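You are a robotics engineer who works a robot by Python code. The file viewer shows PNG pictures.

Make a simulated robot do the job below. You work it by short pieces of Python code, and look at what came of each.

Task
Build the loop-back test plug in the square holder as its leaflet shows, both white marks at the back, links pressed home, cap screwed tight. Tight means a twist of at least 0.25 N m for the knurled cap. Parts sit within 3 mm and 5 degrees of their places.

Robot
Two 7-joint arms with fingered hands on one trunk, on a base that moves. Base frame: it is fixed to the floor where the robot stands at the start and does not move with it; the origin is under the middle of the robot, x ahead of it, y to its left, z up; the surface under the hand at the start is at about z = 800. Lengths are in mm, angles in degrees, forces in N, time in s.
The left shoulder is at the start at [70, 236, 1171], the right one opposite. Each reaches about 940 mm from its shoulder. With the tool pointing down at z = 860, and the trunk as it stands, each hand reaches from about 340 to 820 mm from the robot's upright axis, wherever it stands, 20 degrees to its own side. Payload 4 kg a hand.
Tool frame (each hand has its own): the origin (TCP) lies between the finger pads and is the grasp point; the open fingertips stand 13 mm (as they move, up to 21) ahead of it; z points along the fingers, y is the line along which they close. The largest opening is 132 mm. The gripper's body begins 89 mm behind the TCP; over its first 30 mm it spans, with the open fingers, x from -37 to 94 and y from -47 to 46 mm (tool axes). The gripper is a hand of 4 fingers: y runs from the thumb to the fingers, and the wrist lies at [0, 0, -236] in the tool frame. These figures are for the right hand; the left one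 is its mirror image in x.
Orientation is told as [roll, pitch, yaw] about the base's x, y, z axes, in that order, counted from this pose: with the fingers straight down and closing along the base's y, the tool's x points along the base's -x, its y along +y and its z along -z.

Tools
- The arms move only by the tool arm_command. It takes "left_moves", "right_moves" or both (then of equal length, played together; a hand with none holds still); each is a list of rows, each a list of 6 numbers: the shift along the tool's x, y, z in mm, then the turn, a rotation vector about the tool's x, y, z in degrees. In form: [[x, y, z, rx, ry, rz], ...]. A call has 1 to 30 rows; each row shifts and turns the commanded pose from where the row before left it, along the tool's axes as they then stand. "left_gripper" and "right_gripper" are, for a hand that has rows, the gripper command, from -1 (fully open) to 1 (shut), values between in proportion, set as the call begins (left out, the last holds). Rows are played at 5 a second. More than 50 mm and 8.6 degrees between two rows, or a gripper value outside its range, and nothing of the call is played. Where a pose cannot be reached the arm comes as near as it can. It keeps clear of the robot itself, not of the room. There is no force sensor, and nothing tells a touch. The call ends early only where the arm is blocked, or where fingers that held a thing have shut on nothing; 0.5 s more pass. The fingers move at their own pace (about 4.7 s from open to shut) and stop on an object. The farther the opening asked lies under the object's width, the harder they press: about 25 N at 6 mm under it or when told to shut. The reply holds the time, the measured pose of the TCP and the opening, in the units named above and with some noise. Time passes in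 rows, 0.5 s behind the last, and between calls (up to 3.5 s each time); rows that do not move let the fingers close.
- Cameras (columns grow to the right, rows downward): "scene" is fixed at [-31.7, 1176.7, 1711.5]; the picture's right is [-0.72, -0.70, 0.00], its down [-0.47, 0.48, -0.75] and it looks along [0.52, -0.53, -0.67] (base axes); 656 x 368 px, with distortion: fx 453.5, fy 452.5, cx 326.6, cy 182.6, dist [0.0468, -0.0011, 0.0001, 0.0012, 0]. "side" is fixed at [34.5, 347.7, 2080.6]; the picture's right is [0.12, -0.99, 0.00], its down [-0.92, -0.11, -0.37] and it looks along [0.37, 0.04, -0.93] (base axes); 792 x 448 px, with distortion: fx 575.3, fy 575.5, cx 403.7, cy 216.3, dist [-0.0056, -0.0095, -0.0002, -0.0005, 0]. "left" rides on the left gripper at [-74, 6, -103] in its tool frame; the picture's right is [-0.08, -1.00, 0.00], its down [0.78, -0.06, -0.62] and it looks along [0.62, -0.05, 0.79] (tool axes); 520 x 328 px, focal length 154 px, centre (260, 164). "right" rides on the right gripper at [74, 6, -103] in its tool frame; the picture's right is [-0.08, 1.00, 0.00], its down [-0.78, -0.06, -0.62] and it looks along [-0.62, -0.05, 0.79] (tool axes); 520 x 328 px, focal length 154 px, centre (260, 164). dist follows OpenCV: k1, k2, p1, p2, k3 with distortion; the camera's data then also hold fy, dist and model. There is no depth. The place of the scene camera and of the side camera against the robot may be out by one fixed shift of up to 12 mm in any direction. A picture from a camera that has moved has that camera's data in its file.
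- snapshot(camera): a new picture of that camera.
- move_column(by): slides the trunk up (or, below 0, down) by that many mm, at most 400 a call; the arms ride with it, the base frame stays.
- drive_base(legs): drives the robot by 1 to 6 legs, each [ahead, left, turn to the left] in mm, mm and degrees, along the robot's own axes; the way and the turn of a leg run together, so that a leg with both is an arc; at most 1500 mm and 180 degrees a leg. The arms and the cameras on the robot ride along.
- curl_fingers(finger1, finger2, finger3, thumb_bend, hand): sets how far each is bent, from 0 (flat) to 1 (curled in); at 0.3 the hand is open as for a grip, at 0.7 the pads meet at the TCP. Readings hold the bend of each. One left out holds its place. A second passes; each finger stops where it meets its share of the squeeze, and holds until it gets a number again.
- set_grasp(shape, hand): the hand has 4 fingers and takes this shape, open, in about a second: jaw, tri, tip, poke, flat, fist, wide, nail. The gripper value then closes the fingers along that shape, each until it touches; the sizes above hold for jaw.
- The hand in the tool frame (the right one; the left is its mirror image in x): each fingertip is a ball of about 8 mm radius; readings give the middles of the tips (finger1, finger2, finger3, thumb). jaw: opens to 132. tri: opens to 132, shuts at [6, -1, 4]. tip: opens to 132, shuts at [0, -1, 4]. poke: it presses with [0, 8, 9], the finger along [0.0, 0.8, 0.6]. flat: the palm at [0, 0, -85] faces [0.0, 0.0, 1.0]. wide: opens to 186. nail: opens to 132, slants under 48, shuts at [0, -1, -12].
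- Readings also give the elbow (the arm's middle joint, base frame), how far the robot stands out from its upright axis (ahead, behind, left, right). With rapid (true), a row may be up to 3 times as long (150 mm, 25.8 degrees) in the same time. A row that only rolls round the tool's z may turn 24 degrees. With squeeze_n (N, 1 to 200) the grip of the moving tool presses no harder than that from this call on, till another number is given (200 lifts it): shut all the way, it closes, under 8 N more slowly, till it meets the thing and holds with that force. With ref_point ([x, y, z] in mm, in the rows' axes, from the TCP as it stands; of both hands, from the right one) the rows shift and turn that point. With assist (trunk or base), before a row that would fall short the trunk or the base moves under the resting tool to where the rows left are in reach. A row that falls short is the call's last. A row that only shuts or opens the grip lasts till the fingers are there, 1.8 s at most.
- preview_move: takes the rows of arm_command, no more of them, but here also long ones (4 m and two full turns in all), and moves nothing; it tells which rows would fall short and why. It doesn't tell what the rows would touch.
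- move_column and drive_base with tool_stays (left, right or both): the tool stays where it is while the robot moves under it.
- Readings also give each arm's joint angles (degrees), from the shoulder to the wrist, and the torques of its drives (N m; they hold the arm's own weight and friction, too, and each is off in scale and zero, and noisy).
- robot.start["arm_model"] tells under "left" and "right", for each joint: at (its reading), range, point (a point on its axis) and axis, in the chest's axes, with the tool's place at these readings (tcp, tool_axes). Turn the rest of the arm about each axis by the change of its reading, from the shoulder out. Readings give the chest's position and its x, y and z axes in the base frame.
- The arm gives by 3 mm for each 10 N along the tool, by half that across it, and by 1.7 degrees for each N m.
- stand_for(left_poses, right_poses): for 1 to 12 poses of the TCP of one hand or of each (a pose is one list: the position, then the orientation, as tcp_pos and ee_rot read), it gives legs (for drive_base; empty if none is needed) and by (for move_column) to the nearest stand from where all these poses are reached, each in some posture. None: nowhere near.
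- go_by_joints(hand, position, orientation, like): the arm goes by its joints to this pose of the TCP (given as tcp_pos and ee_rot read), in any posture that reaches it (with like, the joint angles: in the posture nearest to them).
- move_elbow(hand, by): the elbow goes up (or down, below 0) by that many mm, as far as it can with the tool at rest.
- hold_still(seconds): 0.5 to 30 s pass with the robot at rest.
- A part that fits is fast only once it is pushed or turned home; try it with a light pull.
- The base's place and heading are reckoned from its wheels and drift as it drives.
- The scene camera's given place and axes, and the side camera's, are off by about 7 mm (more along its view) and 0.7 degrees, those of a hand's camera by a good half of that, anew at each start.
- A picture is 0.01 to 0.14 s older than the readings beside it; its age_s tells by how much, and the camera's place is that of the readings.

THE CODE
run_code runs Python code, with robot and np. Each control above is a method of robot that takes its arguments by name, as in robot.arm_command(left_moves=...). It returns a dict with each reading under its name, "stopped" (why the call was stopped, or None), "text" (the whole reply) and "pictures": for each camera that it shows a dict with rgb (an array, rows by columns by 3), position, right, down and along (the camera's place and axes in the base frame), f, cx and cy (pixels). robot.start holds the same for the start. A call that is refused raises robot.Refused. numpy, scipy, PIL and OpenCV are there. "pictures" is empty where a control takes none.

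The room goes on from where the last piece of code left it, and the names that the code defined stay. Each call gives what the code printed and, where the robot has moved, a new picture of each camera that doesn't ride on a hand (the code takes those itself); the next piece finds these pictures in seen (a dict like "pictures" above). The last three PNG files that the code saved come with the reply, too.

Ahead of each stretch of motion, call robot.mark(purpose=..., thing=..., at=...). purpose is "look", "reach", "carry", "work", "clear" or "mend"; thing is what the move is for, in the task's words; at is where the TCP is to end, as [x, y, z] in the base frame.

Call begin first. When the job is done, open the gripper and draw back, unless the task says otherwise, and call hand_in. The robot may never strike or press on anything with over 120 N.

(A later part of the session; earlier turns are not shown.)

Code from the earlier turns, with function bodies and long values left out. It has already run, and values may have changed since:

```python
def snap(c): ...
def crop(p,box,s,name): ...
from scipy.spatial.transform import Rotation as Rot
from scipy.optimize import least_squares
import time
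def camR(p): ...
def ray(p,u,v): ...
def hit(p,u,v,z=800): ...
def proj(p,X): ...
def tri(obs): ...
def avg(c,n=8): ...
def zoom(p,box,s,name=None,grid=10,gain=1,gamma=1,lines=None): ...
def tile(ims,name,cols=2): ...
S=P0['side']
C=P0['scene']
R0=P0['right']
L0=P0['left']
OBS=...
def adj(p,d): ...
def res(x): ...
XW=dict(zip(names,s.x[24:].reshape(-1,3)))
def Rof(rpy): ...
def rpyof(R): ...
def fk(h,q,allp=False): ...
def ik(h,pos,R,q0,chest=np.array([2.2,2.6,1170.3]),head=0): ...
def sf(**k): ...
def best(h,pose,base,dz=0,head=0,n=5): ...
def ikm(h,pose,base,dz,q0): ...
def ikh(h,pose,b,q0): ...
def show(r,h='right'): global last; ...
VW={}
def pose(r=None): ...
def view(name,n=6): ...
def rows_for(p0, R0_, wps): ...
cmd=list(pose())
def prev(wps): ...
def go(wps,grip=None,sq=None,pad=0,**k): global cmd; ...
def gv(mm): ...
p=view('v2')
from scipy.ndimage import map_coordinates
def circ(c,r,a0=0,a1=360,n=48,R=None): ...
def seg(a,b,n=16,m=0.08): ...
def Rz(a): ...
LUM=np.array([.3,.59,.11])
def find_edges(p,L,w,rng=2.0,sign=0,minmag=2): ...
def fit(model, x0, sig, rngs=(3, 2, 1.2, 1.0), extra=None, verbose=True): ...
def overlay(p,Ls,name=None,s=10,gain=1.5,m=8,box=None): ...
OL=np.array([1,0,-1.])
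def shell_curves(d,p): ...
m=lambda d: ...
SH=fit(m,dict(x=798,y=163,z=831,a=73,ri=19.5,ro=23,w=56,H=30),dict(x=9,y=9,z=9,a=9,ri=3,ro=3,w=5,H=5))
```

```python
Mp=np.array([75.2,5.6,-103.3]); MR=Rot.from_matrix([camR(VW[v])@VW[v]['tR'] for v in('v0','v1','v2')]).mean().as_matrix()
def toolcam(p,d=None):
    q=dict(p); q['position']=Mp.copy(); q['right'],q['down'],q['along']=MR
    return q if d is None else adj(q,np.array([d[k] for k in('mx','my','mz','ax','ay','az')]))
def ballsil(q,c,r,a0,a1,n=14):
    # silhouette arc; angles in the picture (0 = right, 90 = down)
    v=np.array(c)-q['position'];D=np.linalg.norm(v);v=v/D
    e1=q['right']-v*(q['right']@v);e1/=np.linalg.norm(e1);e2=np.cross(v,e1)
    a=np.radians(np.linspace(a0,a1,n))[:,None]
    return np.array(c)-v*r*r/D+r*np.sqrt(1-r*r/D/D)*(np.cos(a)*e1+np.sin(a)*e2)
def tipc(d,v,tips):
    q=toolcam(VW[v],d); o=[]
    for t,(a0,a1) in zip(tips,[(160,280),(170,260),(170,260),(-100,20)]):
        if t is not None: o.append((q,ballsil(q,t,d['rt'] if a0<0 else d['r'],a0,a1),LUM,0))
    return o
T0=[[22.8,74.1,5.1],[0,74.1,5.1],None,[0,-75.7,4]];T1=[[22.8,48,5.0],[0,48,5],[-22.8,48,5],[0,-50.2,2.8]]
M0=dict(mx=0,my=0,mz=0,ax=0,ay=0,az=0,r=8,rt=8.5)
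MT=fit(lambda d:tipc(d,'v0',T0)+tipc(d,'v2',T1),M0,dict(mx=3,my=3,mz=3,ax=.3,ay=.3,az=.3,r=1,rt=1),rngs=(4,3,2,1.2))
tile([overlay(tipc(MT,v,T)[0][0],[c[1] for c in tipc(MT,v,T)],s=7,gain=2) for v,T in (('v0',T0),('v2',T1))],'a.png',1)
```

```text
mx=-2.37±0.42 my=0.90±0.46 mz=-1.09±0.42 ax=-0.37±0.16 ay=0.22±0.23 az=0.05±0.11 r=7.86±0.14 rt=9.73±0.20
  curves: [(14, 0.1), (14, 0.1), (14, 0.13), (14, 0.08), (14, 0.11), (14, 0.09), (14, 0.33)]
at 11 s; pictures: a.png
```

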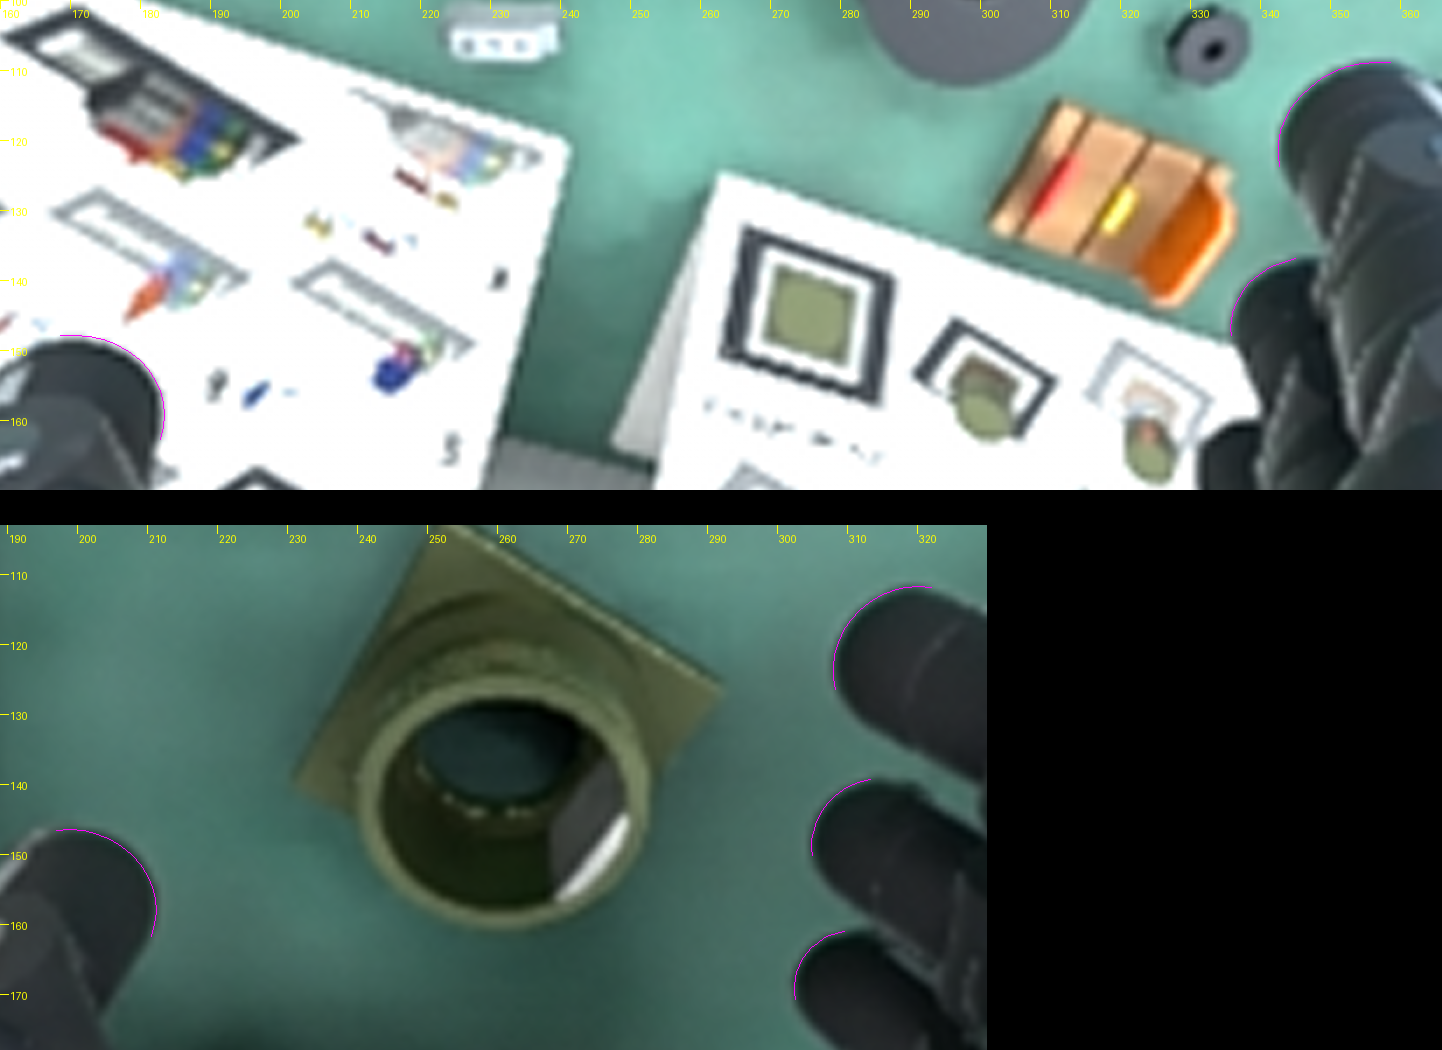

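```python
Mp=np.array([74,5.8,-103.]); sa=0.0775;ca=np.sqrt(1-sa*sa);cz=0.787;sz=np.sqrt(1-cz*cz)
MR=np.array([[-sa,ca,0],[-cz*ca,-cz*sa,-sz],[-sz*ca,-sz*sa,cz]])
MT=fit(lambda d:tipc(d,'v0',T0)+tipc(d,'v2',T1),dict(M0,rt=9.5),dict(mx=3,my=3,mz=3,ax=.3,ay=.3,az=.3,r=1,rt=1),rngs=(4,3,2,1.2))
MK=('mx','my','mz','ax','ay','az')
def cpose(p):
    R=Rot.from_matrix(camR(p).T@MR).as_matrix(); return p['position']-R@Mp,R
def W(v,d=None):
    p=VW[v]
    if 'cp' not in p: p['cp']=cpose(p)
    t,R=p['cp']; q=toolcam(p,d if d is not None and 'mx' in d else MT)
    q['position']=t+R@q['position']
    for k in('right','down','along'): q[k]=R@q[k]
    return q
def view(name,n=6,sync=True):
    global cmd
    p=avg('right',n); p['cx']=259.5;p['cy']=163.5; p['tp'],p['tR']=pose(); p['tips']=np.array(last['right_fingertips']); p['gap']=last['right_finger_gap']; VW[name]=p
    t,R=p['cp']=cpose(p); print(name,'tcp',t.round(2),rpyof(R).round(2),'| minus cmd',(t-cmd[0]).round(2),np.degrees(Rot.from_matrix(R@cmd[1].T).as_rotvec()).round(2),'| reading off',(p['tp']-t).round(1))
    if sync: cmd=[t,R]
    return W(name)
for v in VW: t,R=cpose(VW[v]); print(v,t.round(2),rpyof(R).round(2))
m=lambda d:shell_curves(d,W('v1b'))+shell_curves(d,W('v2'))
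SH=fit(m,SH,dict(x=9,y=9,z=9,a=9,ri=3,ro=3,w=5,H=5))
print(tri([(W('v1b'),329,113.3),(W('v0'),105,75),(W('v2'),398,77.3)]))
print(tri([(W('v1b'),251,150.2),(W('v0'),59.5,89.5),(W('v2'),261,143.)]))
cmd=list(cpose(VW['v2']))
```

```text
mx=-1.31±0.43 my=0.68±0.46 mz=-1.40±0.42 ax=-0.39±0.16 ay=0.28±0.23 az=0.03±0.11 r=7.87±0.14 rt=9.79±0.19
  curves: [(14, 0.05), (14, 0.1), (14, 0.1), (14, 0.11), (14, 0.1), (14, 0.07), (14, 0.3)]
v0 [ 533.46  707.41 1223.82] [-0.19  0.15 26.01]
v1 [717.82 156.83 964.75] [ 0.14  0.18 20.03]
v1b [717.82 156.83 964.75] [ 0.14  0.18 20.03]
v2 [788.79 159.73 873.74] [ 0.24  0.26 20.11]
x=804.46±0.40 y=167.72±0.13 z=824.47±0.71 a=74.03±0.18 ri=20.21±0.10 ro=23.79±0.13 w=57.51±0.27 H=30.05±0.23
  curves: [(40, 0.29), (20, 0.35), (7, 0.38), (16, 0.09), (16, 0.1), (6, 0.47), (6, 0.44), (40, 0.09), (20, 0.3), (19, 0.36), (16, 0.1), (16, 0.1), (6, 0.39), (6, 0.12)]
(array([703.44227102, 281.91617539, 804.5110684 ]), [array([ 0.5, -1.1]), array([0.3, 1.5]), array([ 0.4, -2.4])])
(array([792.03282385, 165.30088654, 832.52047722]), [array([ 0.6, -2.5]), array([-0.6,  3.5]), array([ 1. , -5.7])])
at 11 s; pictures: none, as the robot has not moved
```

```python
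S1=avg('side',8)
tile([zoom(VW['v0'],(30,15,150,110),7,gain=1.4),zoom(VW['v0'],(180,0,300,125),6,gain=1.3)],'a.png')
tile([zoom(VW['v1b'],(190,30,360,125),8,gain=1.3),zoom(VW['v1b'],(380,10,520,165),6,gain=1.3)],'b.png',1)
tile([zoom(S1,(335,155,555,245),6.5,gain=1.3),zoom(VW['v2'],(380,65,520,180),7,gain=1.2)],'c.png',1)
```

```text
at 11 s; pictures: a.png, b.png, c.png
```

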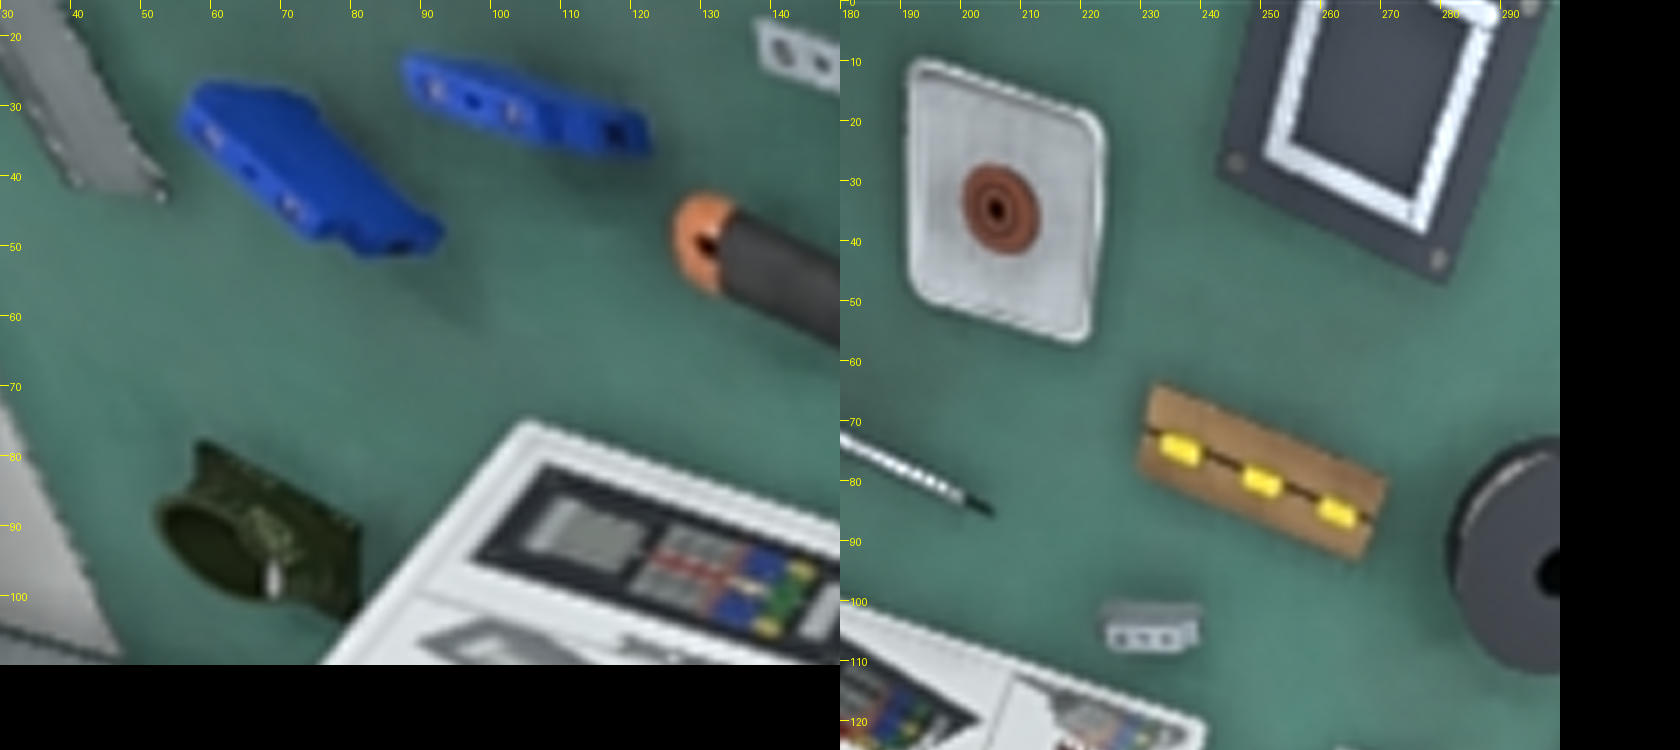

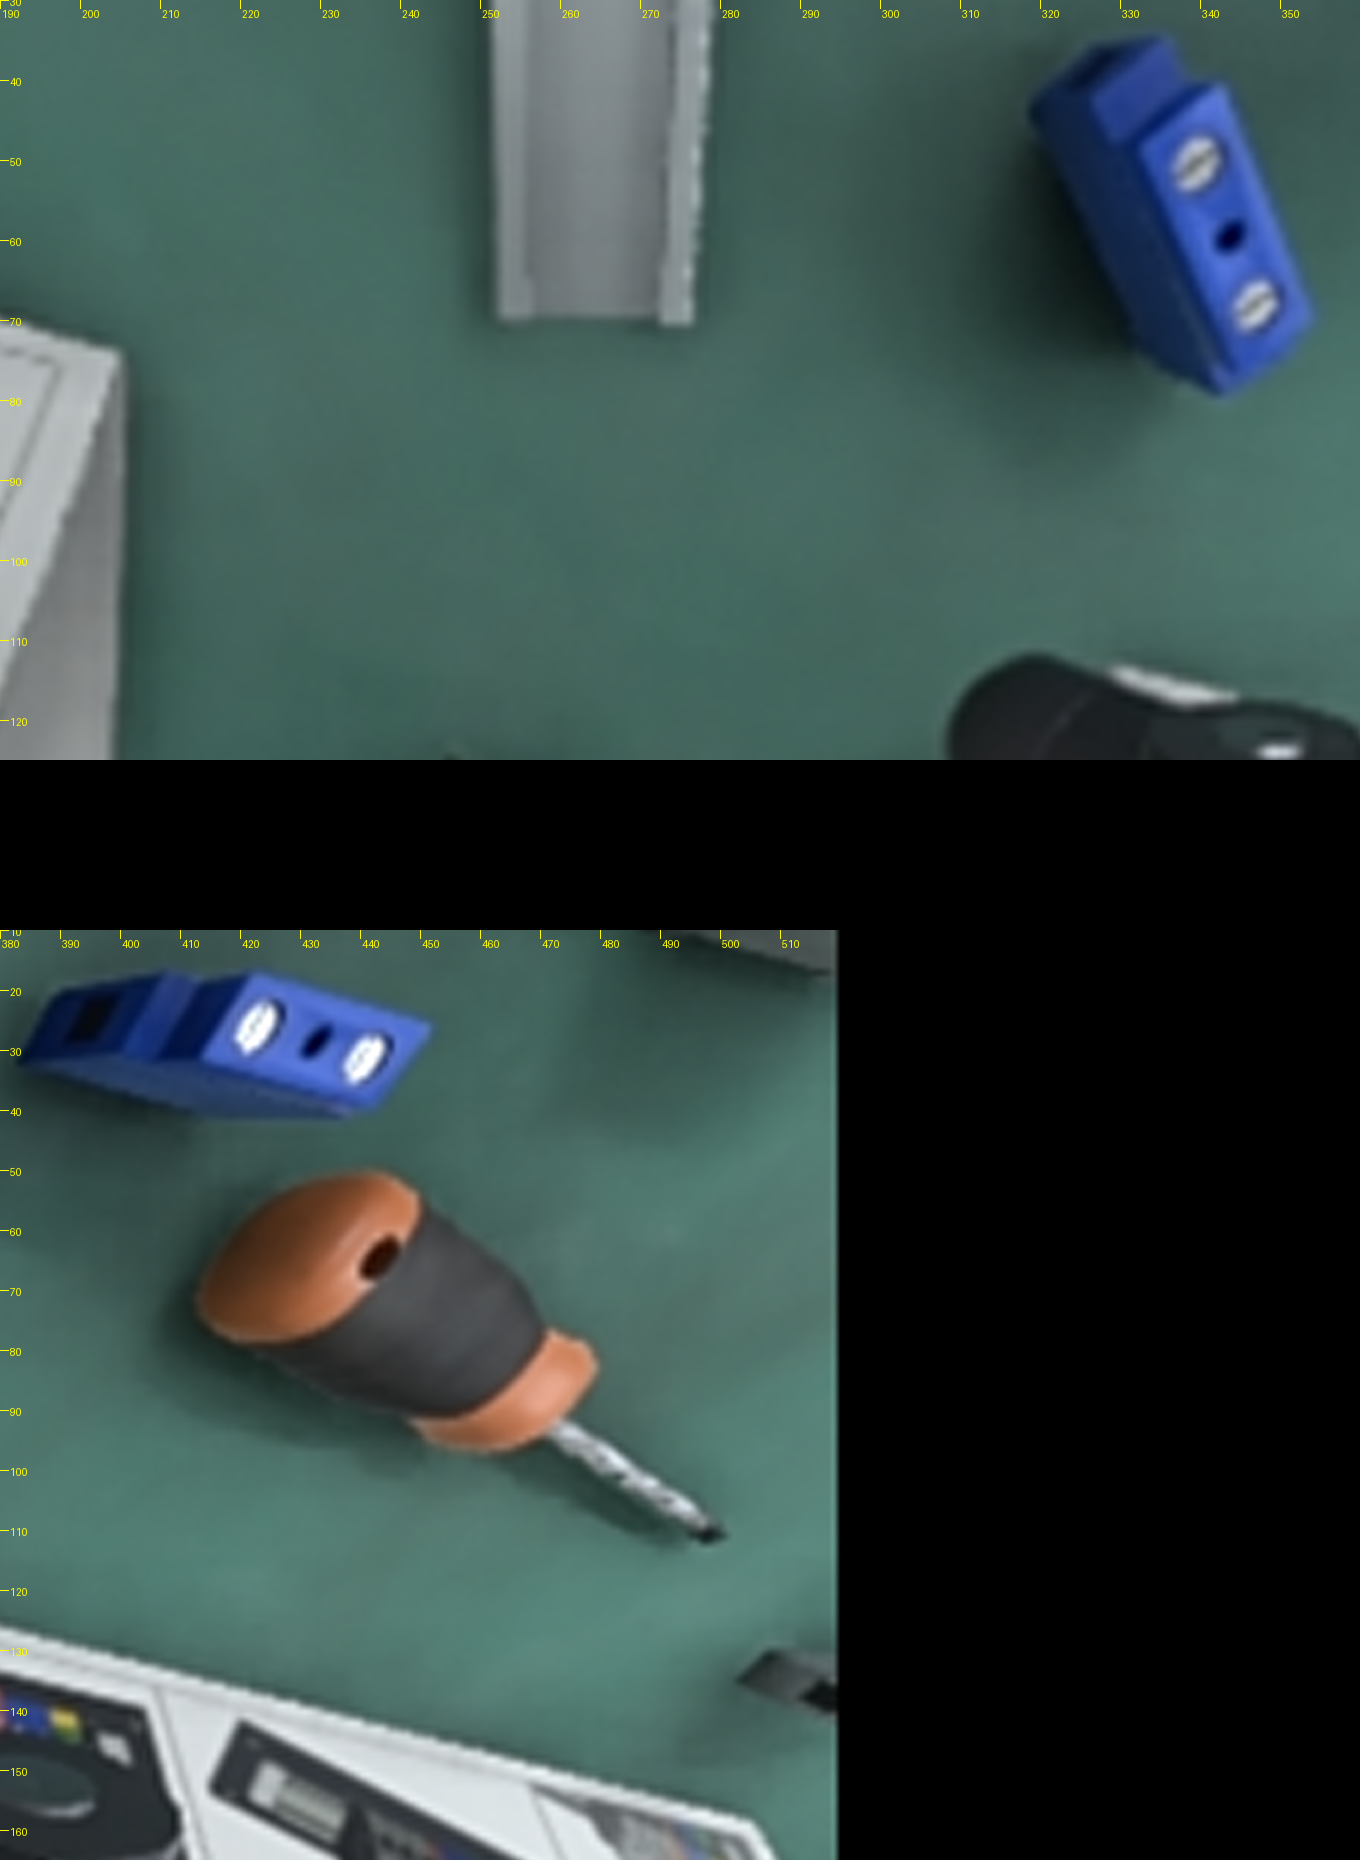

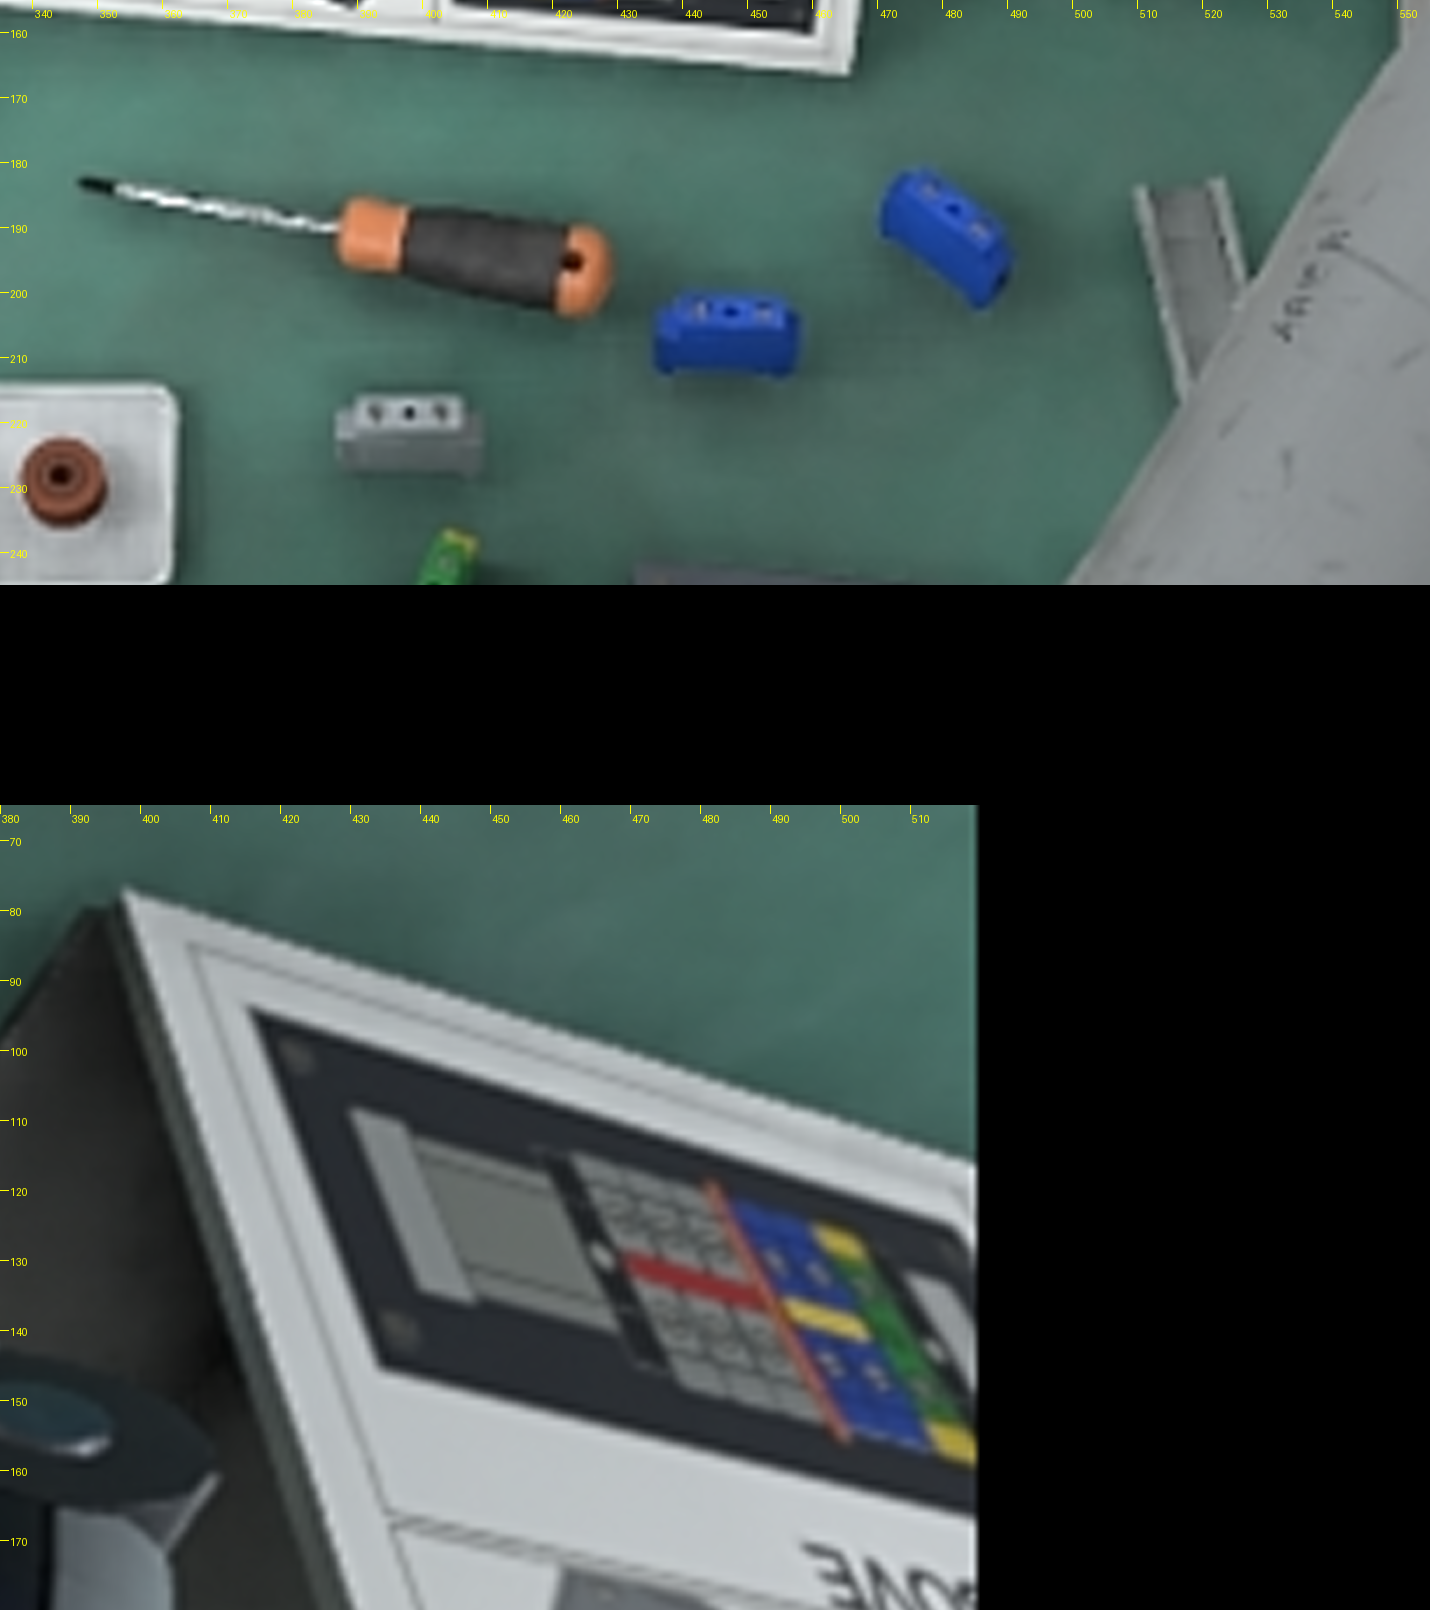

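```python
from scipy.sparse import lil_matrix
VW['R0']=R0
def add(n,**k): OBS.setdefault(n,{}).update(k)
add('tsBR',v0=(104.7,74.7),v2=(397.3,76.3)); add('tsBL',v0=(241.2,120.0),v1b=(505.5,158.3)); add('wsBL',v1b=(205.4,73.7))
add('stop',v0=(61.6,92.8),v1b=(251.1,150.5),v2=(260.9,143.3)); add('smark',v0=(69.1,97.5),v1b=(259.1,154.9),v2=(274.2,150.7))
add('b1',S=(481.7,187.2),v0=(65.5,39.4),v1b=(343.7,59.5),R0=(346.3,105.6)); add('b2',S=(447.5,202.9),v0=(97.5,29.4),v1b=(432.7,28.7))
add('sd',S=(423.0,195.2),v0=(131.2,50.2),v1b=(443.3,64.6),R0=(407.7,88.3)); add('br',S=(344.3,228.1),v0=(206.1,34.9))
add('hBR',v0=(246.0,27.0)); add('hBL',v0=(279.8,43.2))
add('l1',S=(274.2,197.6),C=(284,249.3),v0=(262.8,85.4));add('l2',S=(290.7,199.1),C=(295.6,240.8),v0=(250.3,80.3));add('l3',S=(307.2,200.7),C=(306.7,232.4),v0=(236.8,74.9))
add('r1',S=(509.3,183.3),v1b=(276.7,70.6));add('r2',S=(523.6,182.1),v1b=(252.2,70.1))
add('tsTR',v0=(29.5,166.8));add('tsTL',v0=(218.2,206.2))
FIX={'S':S,'C':C,'L0':L0}; GROUP={'R0':0}  # views taken from another stand
TIPV=[('v0',T0),('v2',T1)]
TIPE=[[find_edges(q,L,w,1.2) for q,L,w,_ in tipc(MT,v,T)] for v,T in TIPV]
LEVEL=[['hFL','hFR','hBL','hBR','pFL','pFR','pBL','pBR'],['tsBL','tsBR','wsBL'],['l1','l2','l3']]
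DV={};DG={}
def vpose(v,dv=None,dg=None):
    p=VW[v]
    if 'cp' not in p: p['cp']=cpose(p)
    t,R=p['cp']; dv=DV.get(v,np.zeros(6)) if dv is None else dv
    t=t+dv[:3]; R=Rot.from_rotvec(np.radians(dv[3:])).as_matrix()@R
    if v in GROUP:
        g=DG.get(GROUP[v],np.zeros(3)) if dg is None else dg; t=Rz(g[2])@t+[g[0],g[1],0]; R=Rz(g[2])@R
    return t,R
def W(v,d=None,dv=None,dg=None):
    t,R=vpose(v,dv,dg); q=toolcam(VW[v],d if d is not None and 'mx' in d else MT)
    q['position']=t+R@q['position']
    for k in('right','down','along'): q[k]=R@q[k]
    return q
DF={c:np.zeros(6) for c in FIX}
def BA(sp=0.4,sr=0.08,quiet=False,wt=0.6):
    global MT
    names=[n for n in OBS if len(OBS[n])>1]; vs=[v for v in VW if any(v in OBS[n] for n in names)]; gs=sorted({GROUP[v] for v in vs if v in GROUP})
    mk=MK+('r','rt')
    for n in names:
        if n not in XW: XW[n]=tri([((adj(FIX[c],DF[c]) if c in FIX else W(c)),*uv) for c,uv in OBS[n].items()])[0]
    x0=np.r_[[MT[k] for k in mk],np.concatenate([DF[c] for c in FIX]),np.concatenate([DV.get(v,np.zeros(6)) for v in vs]),np.concatenate([DG.get(g,np.zeros(3)) for g in gs]),np.concatenate([XW[n] for n in names])]
    idx={c:[i for i,n in enumerate(names) if c in OBS[n]] for c in list(FIX)+vs}; UV={c:np.array([OBS[names[i]][c] for i in idx[c]]) for c in idx}
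    def un(x):
        d=dict(zip(mk,x[:8])); o=8; df=dict(zip(FIX,x[o:o+18].reshape(3,6))); o+=18
        dv=dict(zip(vs,x[o:o+6*len(vs)].reshape(-1,6))); o+=6*len(vs); dg=dict(zip(gs,x[o:o+3*len(gs)].reshape(-1,3))); o+=3*len(gs)
        return d,df,dv,dg,x[o:].reshape(-1,3)
    def rp(x):
        d,df,dv,dg,X=un(x)
        return {c:proj(adj(FIX[c],df[c]) if c in FIX else W(c,d,dv[c],dg.get(GROUP.get(c))),X[idx[c]])-UV[c] for c in idx}
    def f(x):
        d,df,dv,dg,X=un(x); r=[e.ravel()/0.25 for e in rp(x).values()]
        for (v,T),E in zip(TIPV,TIPE): r+=[((proj(q,L)-e[0])*e[1]).sum(1)[e[2]]/wt for (q,L,_,_),e in zip(tipc(d,v,T),E)]
        r+=[x[:6]/[3,3,3,.4,.4,.4]]+[df[c]/[20,20,10,.7,.7,1] for c in df]+[dv[v]/([sp]*3+[sr]*3) for v in dv]+[dg[g]/[20,20,1] for g in dg]
        for g in LEVEL:
            z=np.array([X[names.index(k),2] for k in g if k in names]); r.append((z-z.mean())/0.3)
        return np.concatenate(r)
    s=least_squares(f,x0,loss='soft_l1',x_scale='jac',max_nfev=30,ftol=1e-5); d,df,dv,dg,X=un(s.x); sd=np.sqrt(np.diag(np.linalg.pinv(s.jac.T@s.jac)))
    MT=d; DF.update(df); DV.update(dv); DG.update(dg); XW.update(zip(names,X))
    print('cost',round(s.cost,1),'dof',len(s.fun)-len(x0),' '.join(f'{k}={d[k]:.2f}±{e:.2f}' for k,e in zip(mk,sd)),{g:dg[g].round(2) for g in dg})
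    if not quiet:
        for v in vs: print(' ',v,dv[v].round(2))
    for c,e in rp(s.x).items():
        for i,ee in zip(idx[c],e):
            if np.abs(ee).max()>0.6: print('   big',c,names[i],ee.round(1))
t=time.time();BA();print(time.time()-t)
for n in ['stop','smark','tsBR','tsBL','hFL','hFR','hBL','hBR','l1','l2','l3','ring','cap','ictr','imark']: print(n,XW[n].round(1))
SH=fit(m,dict(SH,x=800,y=164,z=830),dict(x=9,y=9,z=9,a=9,ri=3,ro=3,w=5,H=5))
```

```text
cost 168.4 dof 218 mx=-0.88±0.51 my=0.49±0.53 mz=-1.41±0.61 ax=-0.26±0.12 ay=0.18±0.26 az=0.00±0.16 r=8.21±0.28 rt=9.48±0.33 {0: array([3.2 , 2.61, 0.2 ])}
  v0 [ 0.56 -3.64  0.08 -0.07 -0.41 -0.23]
  v1b [-1.78 -4.64 -0.18 -0.15  0.05  0.1 ]
  v2 [-1.82 -4.13 -2.08 -0.03  0.02  0.01]
  R0 [ 0.53  0.58  0.16  0.04 -0.26  0.06]
   big S hFR [-0.  -0.7]
   big S stop [-1.3  0.2]
   big S tsBL [0.1 0.6]
   big S tsTL [-0.1  0.9]
   big S r1 [-0.6 -0.1]
   big S r2 [-0.9 -0. ]
   big C hFR [ 0.3 -0.9]
   big C smark [-0.9 -0.2]
   big C tsTR [-1.5  0.1]
   big C wsTL [-0.9 -0.4]
   big v0 stop [-0.4  0.7]
   big v0 tsTL [-1.2  0. ]
   big v1b tsBL [0.  1.8]
   big v2 smark [-0.6 -0.1]
   big R0 stop [1.  0.2]
   big R0 b1 [2.  2.6]
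3.6572675704956055
stop [796.3 161.  832.6]
smark [802.4 177.8 831. ]
tsBR [703.2 273.9 806.2]
tsBL [690.8 694.1 806.3]
hFL [363.7 726.2 809.9]
hFR [365.6 632.6 809.7]
hBL [446.5 727.4 810. ]
hBR [448.2 633.8 809.9]
l1 [554.2 721.9 828.7]
l2 [554.7 682.5 828.7]
l3 [555.4 642.6 828.7]
ring [432.2  25.3 800.9]
cap [419.9 138.4 834.5]
ictr [ 487.8 -311.2  825.3]
imark [ 471.8 -313.9  824.7]
x=799.76±0.43 y=162.08±0.14 z=831.09±0.75 a=74.12±0.19 ri=20.44±0.13 ro=20.89±0.12 w=55.76±0.29 H=32.12±0.22
  curves: [(33, 0.51), (20, 0.24), (20, 0.28), (16, 0.1), (16, 0.3), (6, 0.38), (6, 0.05), (29, 0.33), (19, 0.12), (18, 0.26), (16, 0.11), (16, 0.16), (6, 0.18), (6, 0.05)]
at 11 s; pictures: none, as the robot has not moved
```

```python
import inspect
del OBS['b1']['R0']
def rob(r,c=2.): return np.sign(r)*c*np.sqrt(2*(np.sqrt(1+(r/c)**2)-1))
def BA(sp=0.4,sr=0.08,quiet=False,wt=0.6):
    global MT
    names=[n for n in OBS if len(OBS[n])>1]; vs=[v for v in VW if any(v in OBS[n] for n in names)]; gs=sorted({GROUP[v] for v in vs if v in GROUP})
    mk=MK+('r','rt')
    for n in names:
        if n not in XW: XW[n]=tri([((adj(FIX[c],DF[c]) if c in FIX else W(c)),*uv) for c,uv in OBS[n].items()])[0]
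    x0=np.r_[[MT[k] for k in mk],np.concatenate([DF[c] for c in FIX]),np.concatenate([DV.get(v,np.zeros(6)) for v in vs]),np.concatenate([DG.get(g,np.zeros(3)) for g in gs]),np.concatenate([XW[n] for n in names])]
    idx={c:[i for i,n in enumerate(names) if c in OBS[n]] for c in list(FIX)+vs}; UV={c:np.array([OBS[names[i]][c] for i in idx[c]]) for c in idx}
    def un(x):
        d=dict(zip(mk,x[:8])); o=8; df=dict(zip(FIX,x[o:o+18].reshape(3,6))); o+=18
        dv=dict(zip(vs,x[o:o+6*len(vs)].reshape(-1,6))); o+=6*len(vs); dg=dict(zip(gs,x[o:o+3*len(gs)].reshape(-1,3))); o+=3*len(gs)
        return d,df,dv,dg,x[o:].reshape(-1,3)
    def rp(x):
        d,df,dv,dg,X=un(x)
        return {c:proj(adj(FIX[c],df[c]) if c in FIX else W(c,d,dv[c],dg.get(GROUP.get(c))),X[idx[c]])-UV[c] for c in idx}
    def f(x):
        d,df,dv,dg,X=un(x); r=[rob(e.ravel()/0.25) for e in rp(x).values()]
        for (v,T),E in zip(TIPV,TIPE): r+=[((proj(q,L)-e[0])*e[1]).sum(1)[e[2]]/wt for (q,L,_,_),e in zip(tipc(d,v,T),E)]
        r+=[x[:6]/[3,3,3,.4,.4,.4]]+[df[c]/[20,20,10,.7,.7,1] for c in df]+[dv[v]/([sp]*3+[sr]*3) for v in dv]+[dg[g]/[20,20,1] for g in dg]
        for g in LEVEL:
            z=np.array([X[names.index(k),2] for k in g if k in names]); r.append((z-z.mean())/0.3)
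        return np.concatenate(r)
    s=least_squares(f,x0,method='lm',max_nfev=40*len(x0),ftol=1e-6); d,df,dv,dg,X=un(s.x); sd=np.sqrt(np.diag(np.linalg.pinv(s.jac.T@s.jac)))
    MT=d; DF.update(df); DV.update(dv); DG.update(dg); XW.update(zip(names,X))
    print('cost',round(s.cost,1),'dof',len(s.fun)-len(x0),' '.join(f'{k}={d[k]:.2f}±{e:.2f}' for k,e in zip(mk,sd)),{g:dg[g].round(2) for g in dg})
    if not quiet:
        for v in vs: print(' ',v,dv[v].round(2))
        for c,e in rp(s.x).items():
            for i,ee in zip(idx[c],e):
                if np.abs(ee).max()>0.6: print('   big',c,names[i],ee.round(1))
DV.clear();BA()
for n in ['stop','smark','tsBR','tsBL','hFL','hFR','hBL','hBR','l1','l2','l3','ring','cap','ictr','imark']: print(n,XW[n].round(1))
SH=fit(m,dict(SH,x=XW['stop'][0],y=XW['stop'][1],z=XW['stop'][2],ri=19.5,ro=23,H=29),dict(x=9,y=9,z=9,a=9,ri=3,ro=3,w=5,H=5),rngs=(1.5,1,.8))
```

```text
cost 52.7 dof 216 mx=0.07±0.31 my=1.13±0.35 mz=-0.48±0.49 ax=-0.14±0.07 ay=-0.44±0.15 az=0.04±0.10 r=8.02±0.21 rt=9.65±0.27 {0: array([7.04, 5.49, 0.64])}
  v0 [ 0.16 -0.06  0.28 -0.02 -0.09  0.05]
  v1b [-0.32  0.14 -0.14  0.01  0.02  0.03]
  v2 [ 0.15 -0.09  0.05  0.02  0.   -0.04]
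  R0 [ 0.    0.   -0.2  -0.01  0.02  0.  ]
   big C hFR [ 0.3 -0.6]
   big v0 stop [-0.2  0.8]
stop [801.3 166.4 830.5]
smark [806.7 183.9 830.1]
tsBR [706.1 280.4 805.5]
tsBL [692.7 700.9 805.5]
hFL [363.8 730.5 810.5]
hFR [366.  637.1 810.2]
hBL [447.6 732.4 810.4]
hBR [450.  639.  810.3]
l1 [555.7 727.7 827.6]
l2 [556.5 688.2 827.6]
l3 [557.4 648.2 827.6]
ring [438.4  30.7 802.6]
cap [424.9 143.6 836.4]
ictr [ 494.9 -302.9  828.3]
imark [ 479.2 -305.6  827.9]
x=802.57±0.37 y=166.86±0.11 z=829.70±0.61 a=74.05±0.17 ri=19.70±0.09 ro=23.27±0.10 w=55.74±0.23 H=28.63±0.19
  curves: [(40, 0.1), (20, 0.1), (19, 0.19), (16, 0.09), (16, 0.11), (6, 0.14), (6, 0.19), (40, 0.09), (20, 0.11), (19, 0.28), (16, 0.1), (16, 0.09), (6, 0.1), (6, 0.11)]
at 11 s; pictures: none, as the robot has not moved
```

```python
robot.mark(purpose='reach',thing='plug shell',at=[802,167,824])
go([([801.5,166.2,850],[0,0,20],20),([802.2,166.7,824],[0,0,20],14)])
p=view('v3')
overlay(p,[c[1] for c in shell_curves(SH,p)],'a.png',s=8,m=45)
```

```text
t 12.3 stop None | pos [803.5, 166.0, 824.4] rot [-0.3, 0.0, 19.9] gap 79.1 
 q [89.1, 49.9, -127.0, 46.9, -60.1, 24.0, 9.7] tq [12.93, 0.56, 6.43, -3.38, 0.04, -0.06, -0.06] 
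 tips [[23.2, 47.6, 4.8], [0.3, 48.2, 5.4], [-23.2, 48.3, 4.9], [0.4, -50.2, 2.5]] bend [0.46, 0.46, 0.46, 0.46] chest [41.7, 449.1, 1269.4]
 err [ 1.3 -0.7  0.4] [-0.28 -0.1  -0.1 ]
v3 tcp [803.96 165.79 823.72] [-0.34  0.09 20.05] | minus cmd [ 1.76 -0.91 -0.28] [-0.35 -0.03  0.05] | reading off [-0.5  0.2  0.7]
at 12 s; pictures: scene, side, a.png
```

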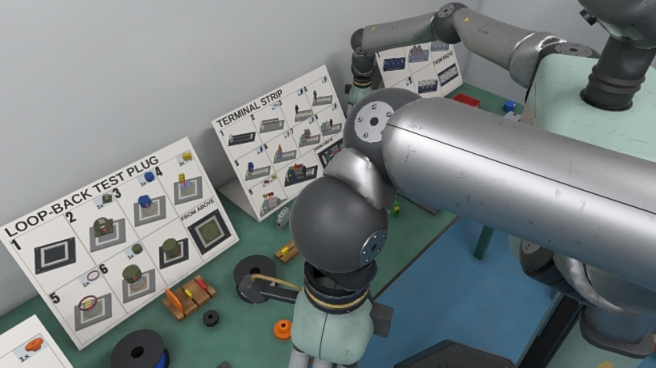

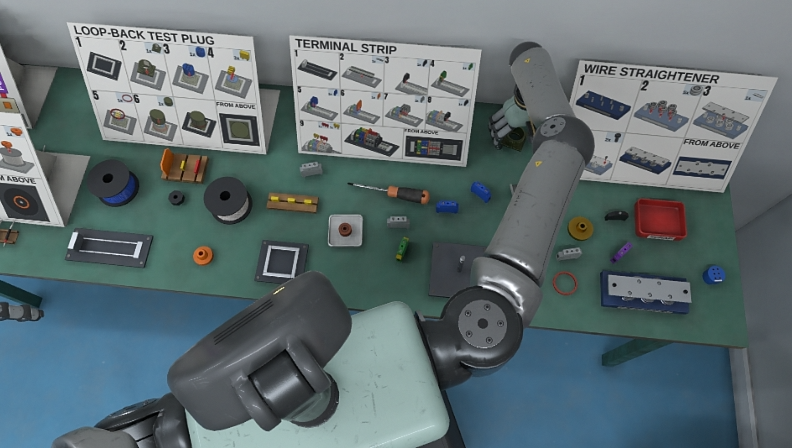

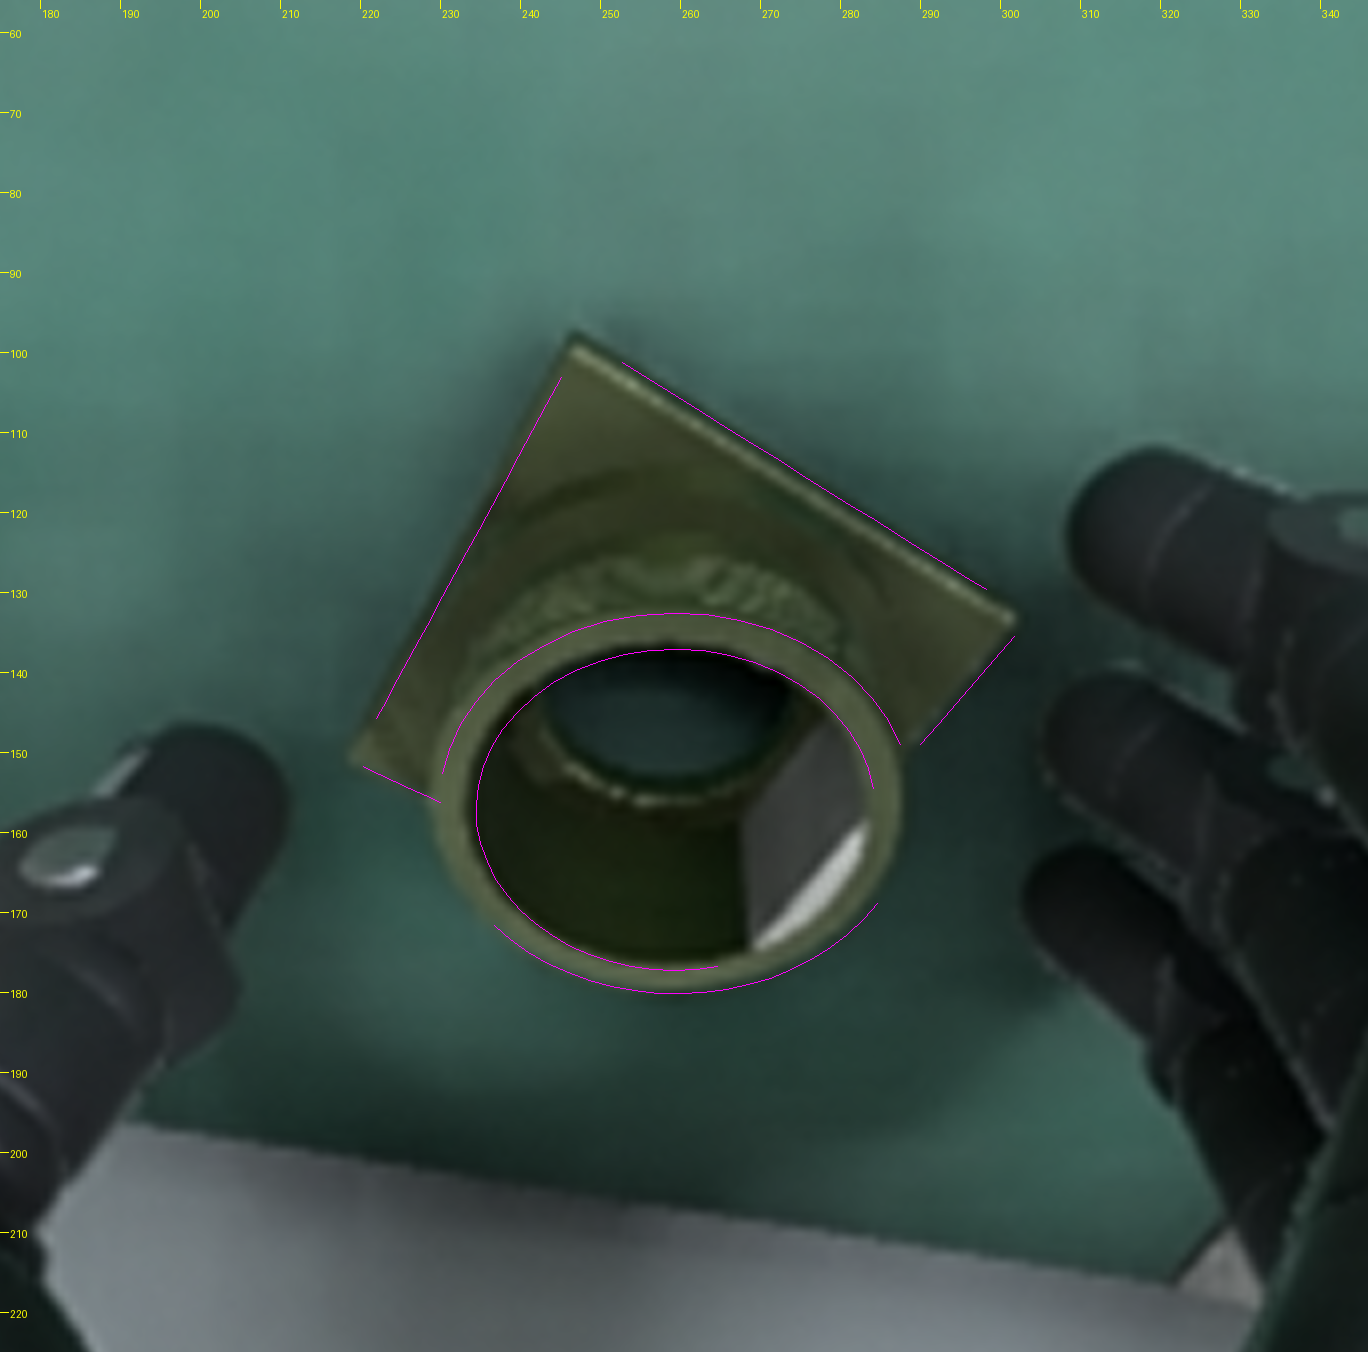

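```python
s3=fit(lambda d:shell_curves(d,p),SH,dict(x=9,y=9,a=9,ri=3,ro=3,w=5,H=5),rngs=(2,1.2,.8))
t,R=vpose('v3'); print(R.T@(np.array([s3['x'],s3['y'],s3['z']])-t))
s4=fit(lambda d:shell_curves(d,p)+m(d),SH,dict(x=9,y=9,z=9,a=9,ri=3,ro=3,w=5,H=5),rngs=(2,1.2,.8))
```

```text
x=802.24±0.04 y=165.73±0.04 a=73.97±0.14 ri=19.68±0.04 ro=23.11±0.04 w=55.74±0.09 H=28.06±0.14
  curves: [(40, 0.1), (20, 0.11), (20, 0.11), (16, 0.1), (16, 0.1), (6, 0.1), (6, 0.1)]
[ 1.65145333  0.49407914 -5.98253448]
x=803.27±0.23 y=166.64±0.08 z=828.44±0.36 a=73.98±0.15 ri=19.77±0.07 ro=23.34±0.08 w=56.21±0.18 H=28.65±0.15
  curves: [(30, 0.34), (20, 0.17), (17, 0.36), (16, 0.15), (9, 0.91), (6, 0.37), (6, 0.24), (40, 0.09), (20, 0.11), (19, 0.12), (16, 0.1), (16, 0.36), (6, 0.1), (6, 0.22), (40, 0.11), (18, 0.26), (19, 0.27), (16, 0.22), (14, 0.35), (6, 0.28), (6, 0.05)]
at 12 s; pictures: none, as the robot has not moved
```

```python
go([([802.6,165.75,823.8],[-0.15,0.05,20],5)],grip=1,sq=20,pad=8)
p=view('v4',sync=False)
overlay(p,[c[1] for c in shell_curves(s3,p)],'a.png',s=8,m=45)
```

```text
t 14.5 stop None | pos [802.4, 167.2, 825.9] rot [0.0, -0.4, 19.6] gap 38.4 
 q [89.5, 51.1, -126.3, 48.5, -60.0, 22.9, 10.4] tq [12.49, -0.15, 6.95, -3.54, 0.17, -0.08, -0.1] 
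 tips [[22.7, 20.9, 4.2], [0.1, 30.0, 4.9], [-24.0, 20.3, 5.7], [-0.6, -33.3, 4.2]] bend [0.63, 0.57, 0.63, 0.56] chest [41.6, 449.0, 1269.4]
 err [-0.2  1.4  2.1] [ 0.29 -0.37 -0.4 ]
v4 tcp [802.71 167.38 824.8 ] [ 1.000e-02 -3.900e-01  1.958e+01] | minus cmd [0.11 1.63 1.  ] [ 0.3  -0.36 -0.42] | reading off [-0.3 -0.2  1.1]
at 14 s; pictures: scene, side, a.png
```

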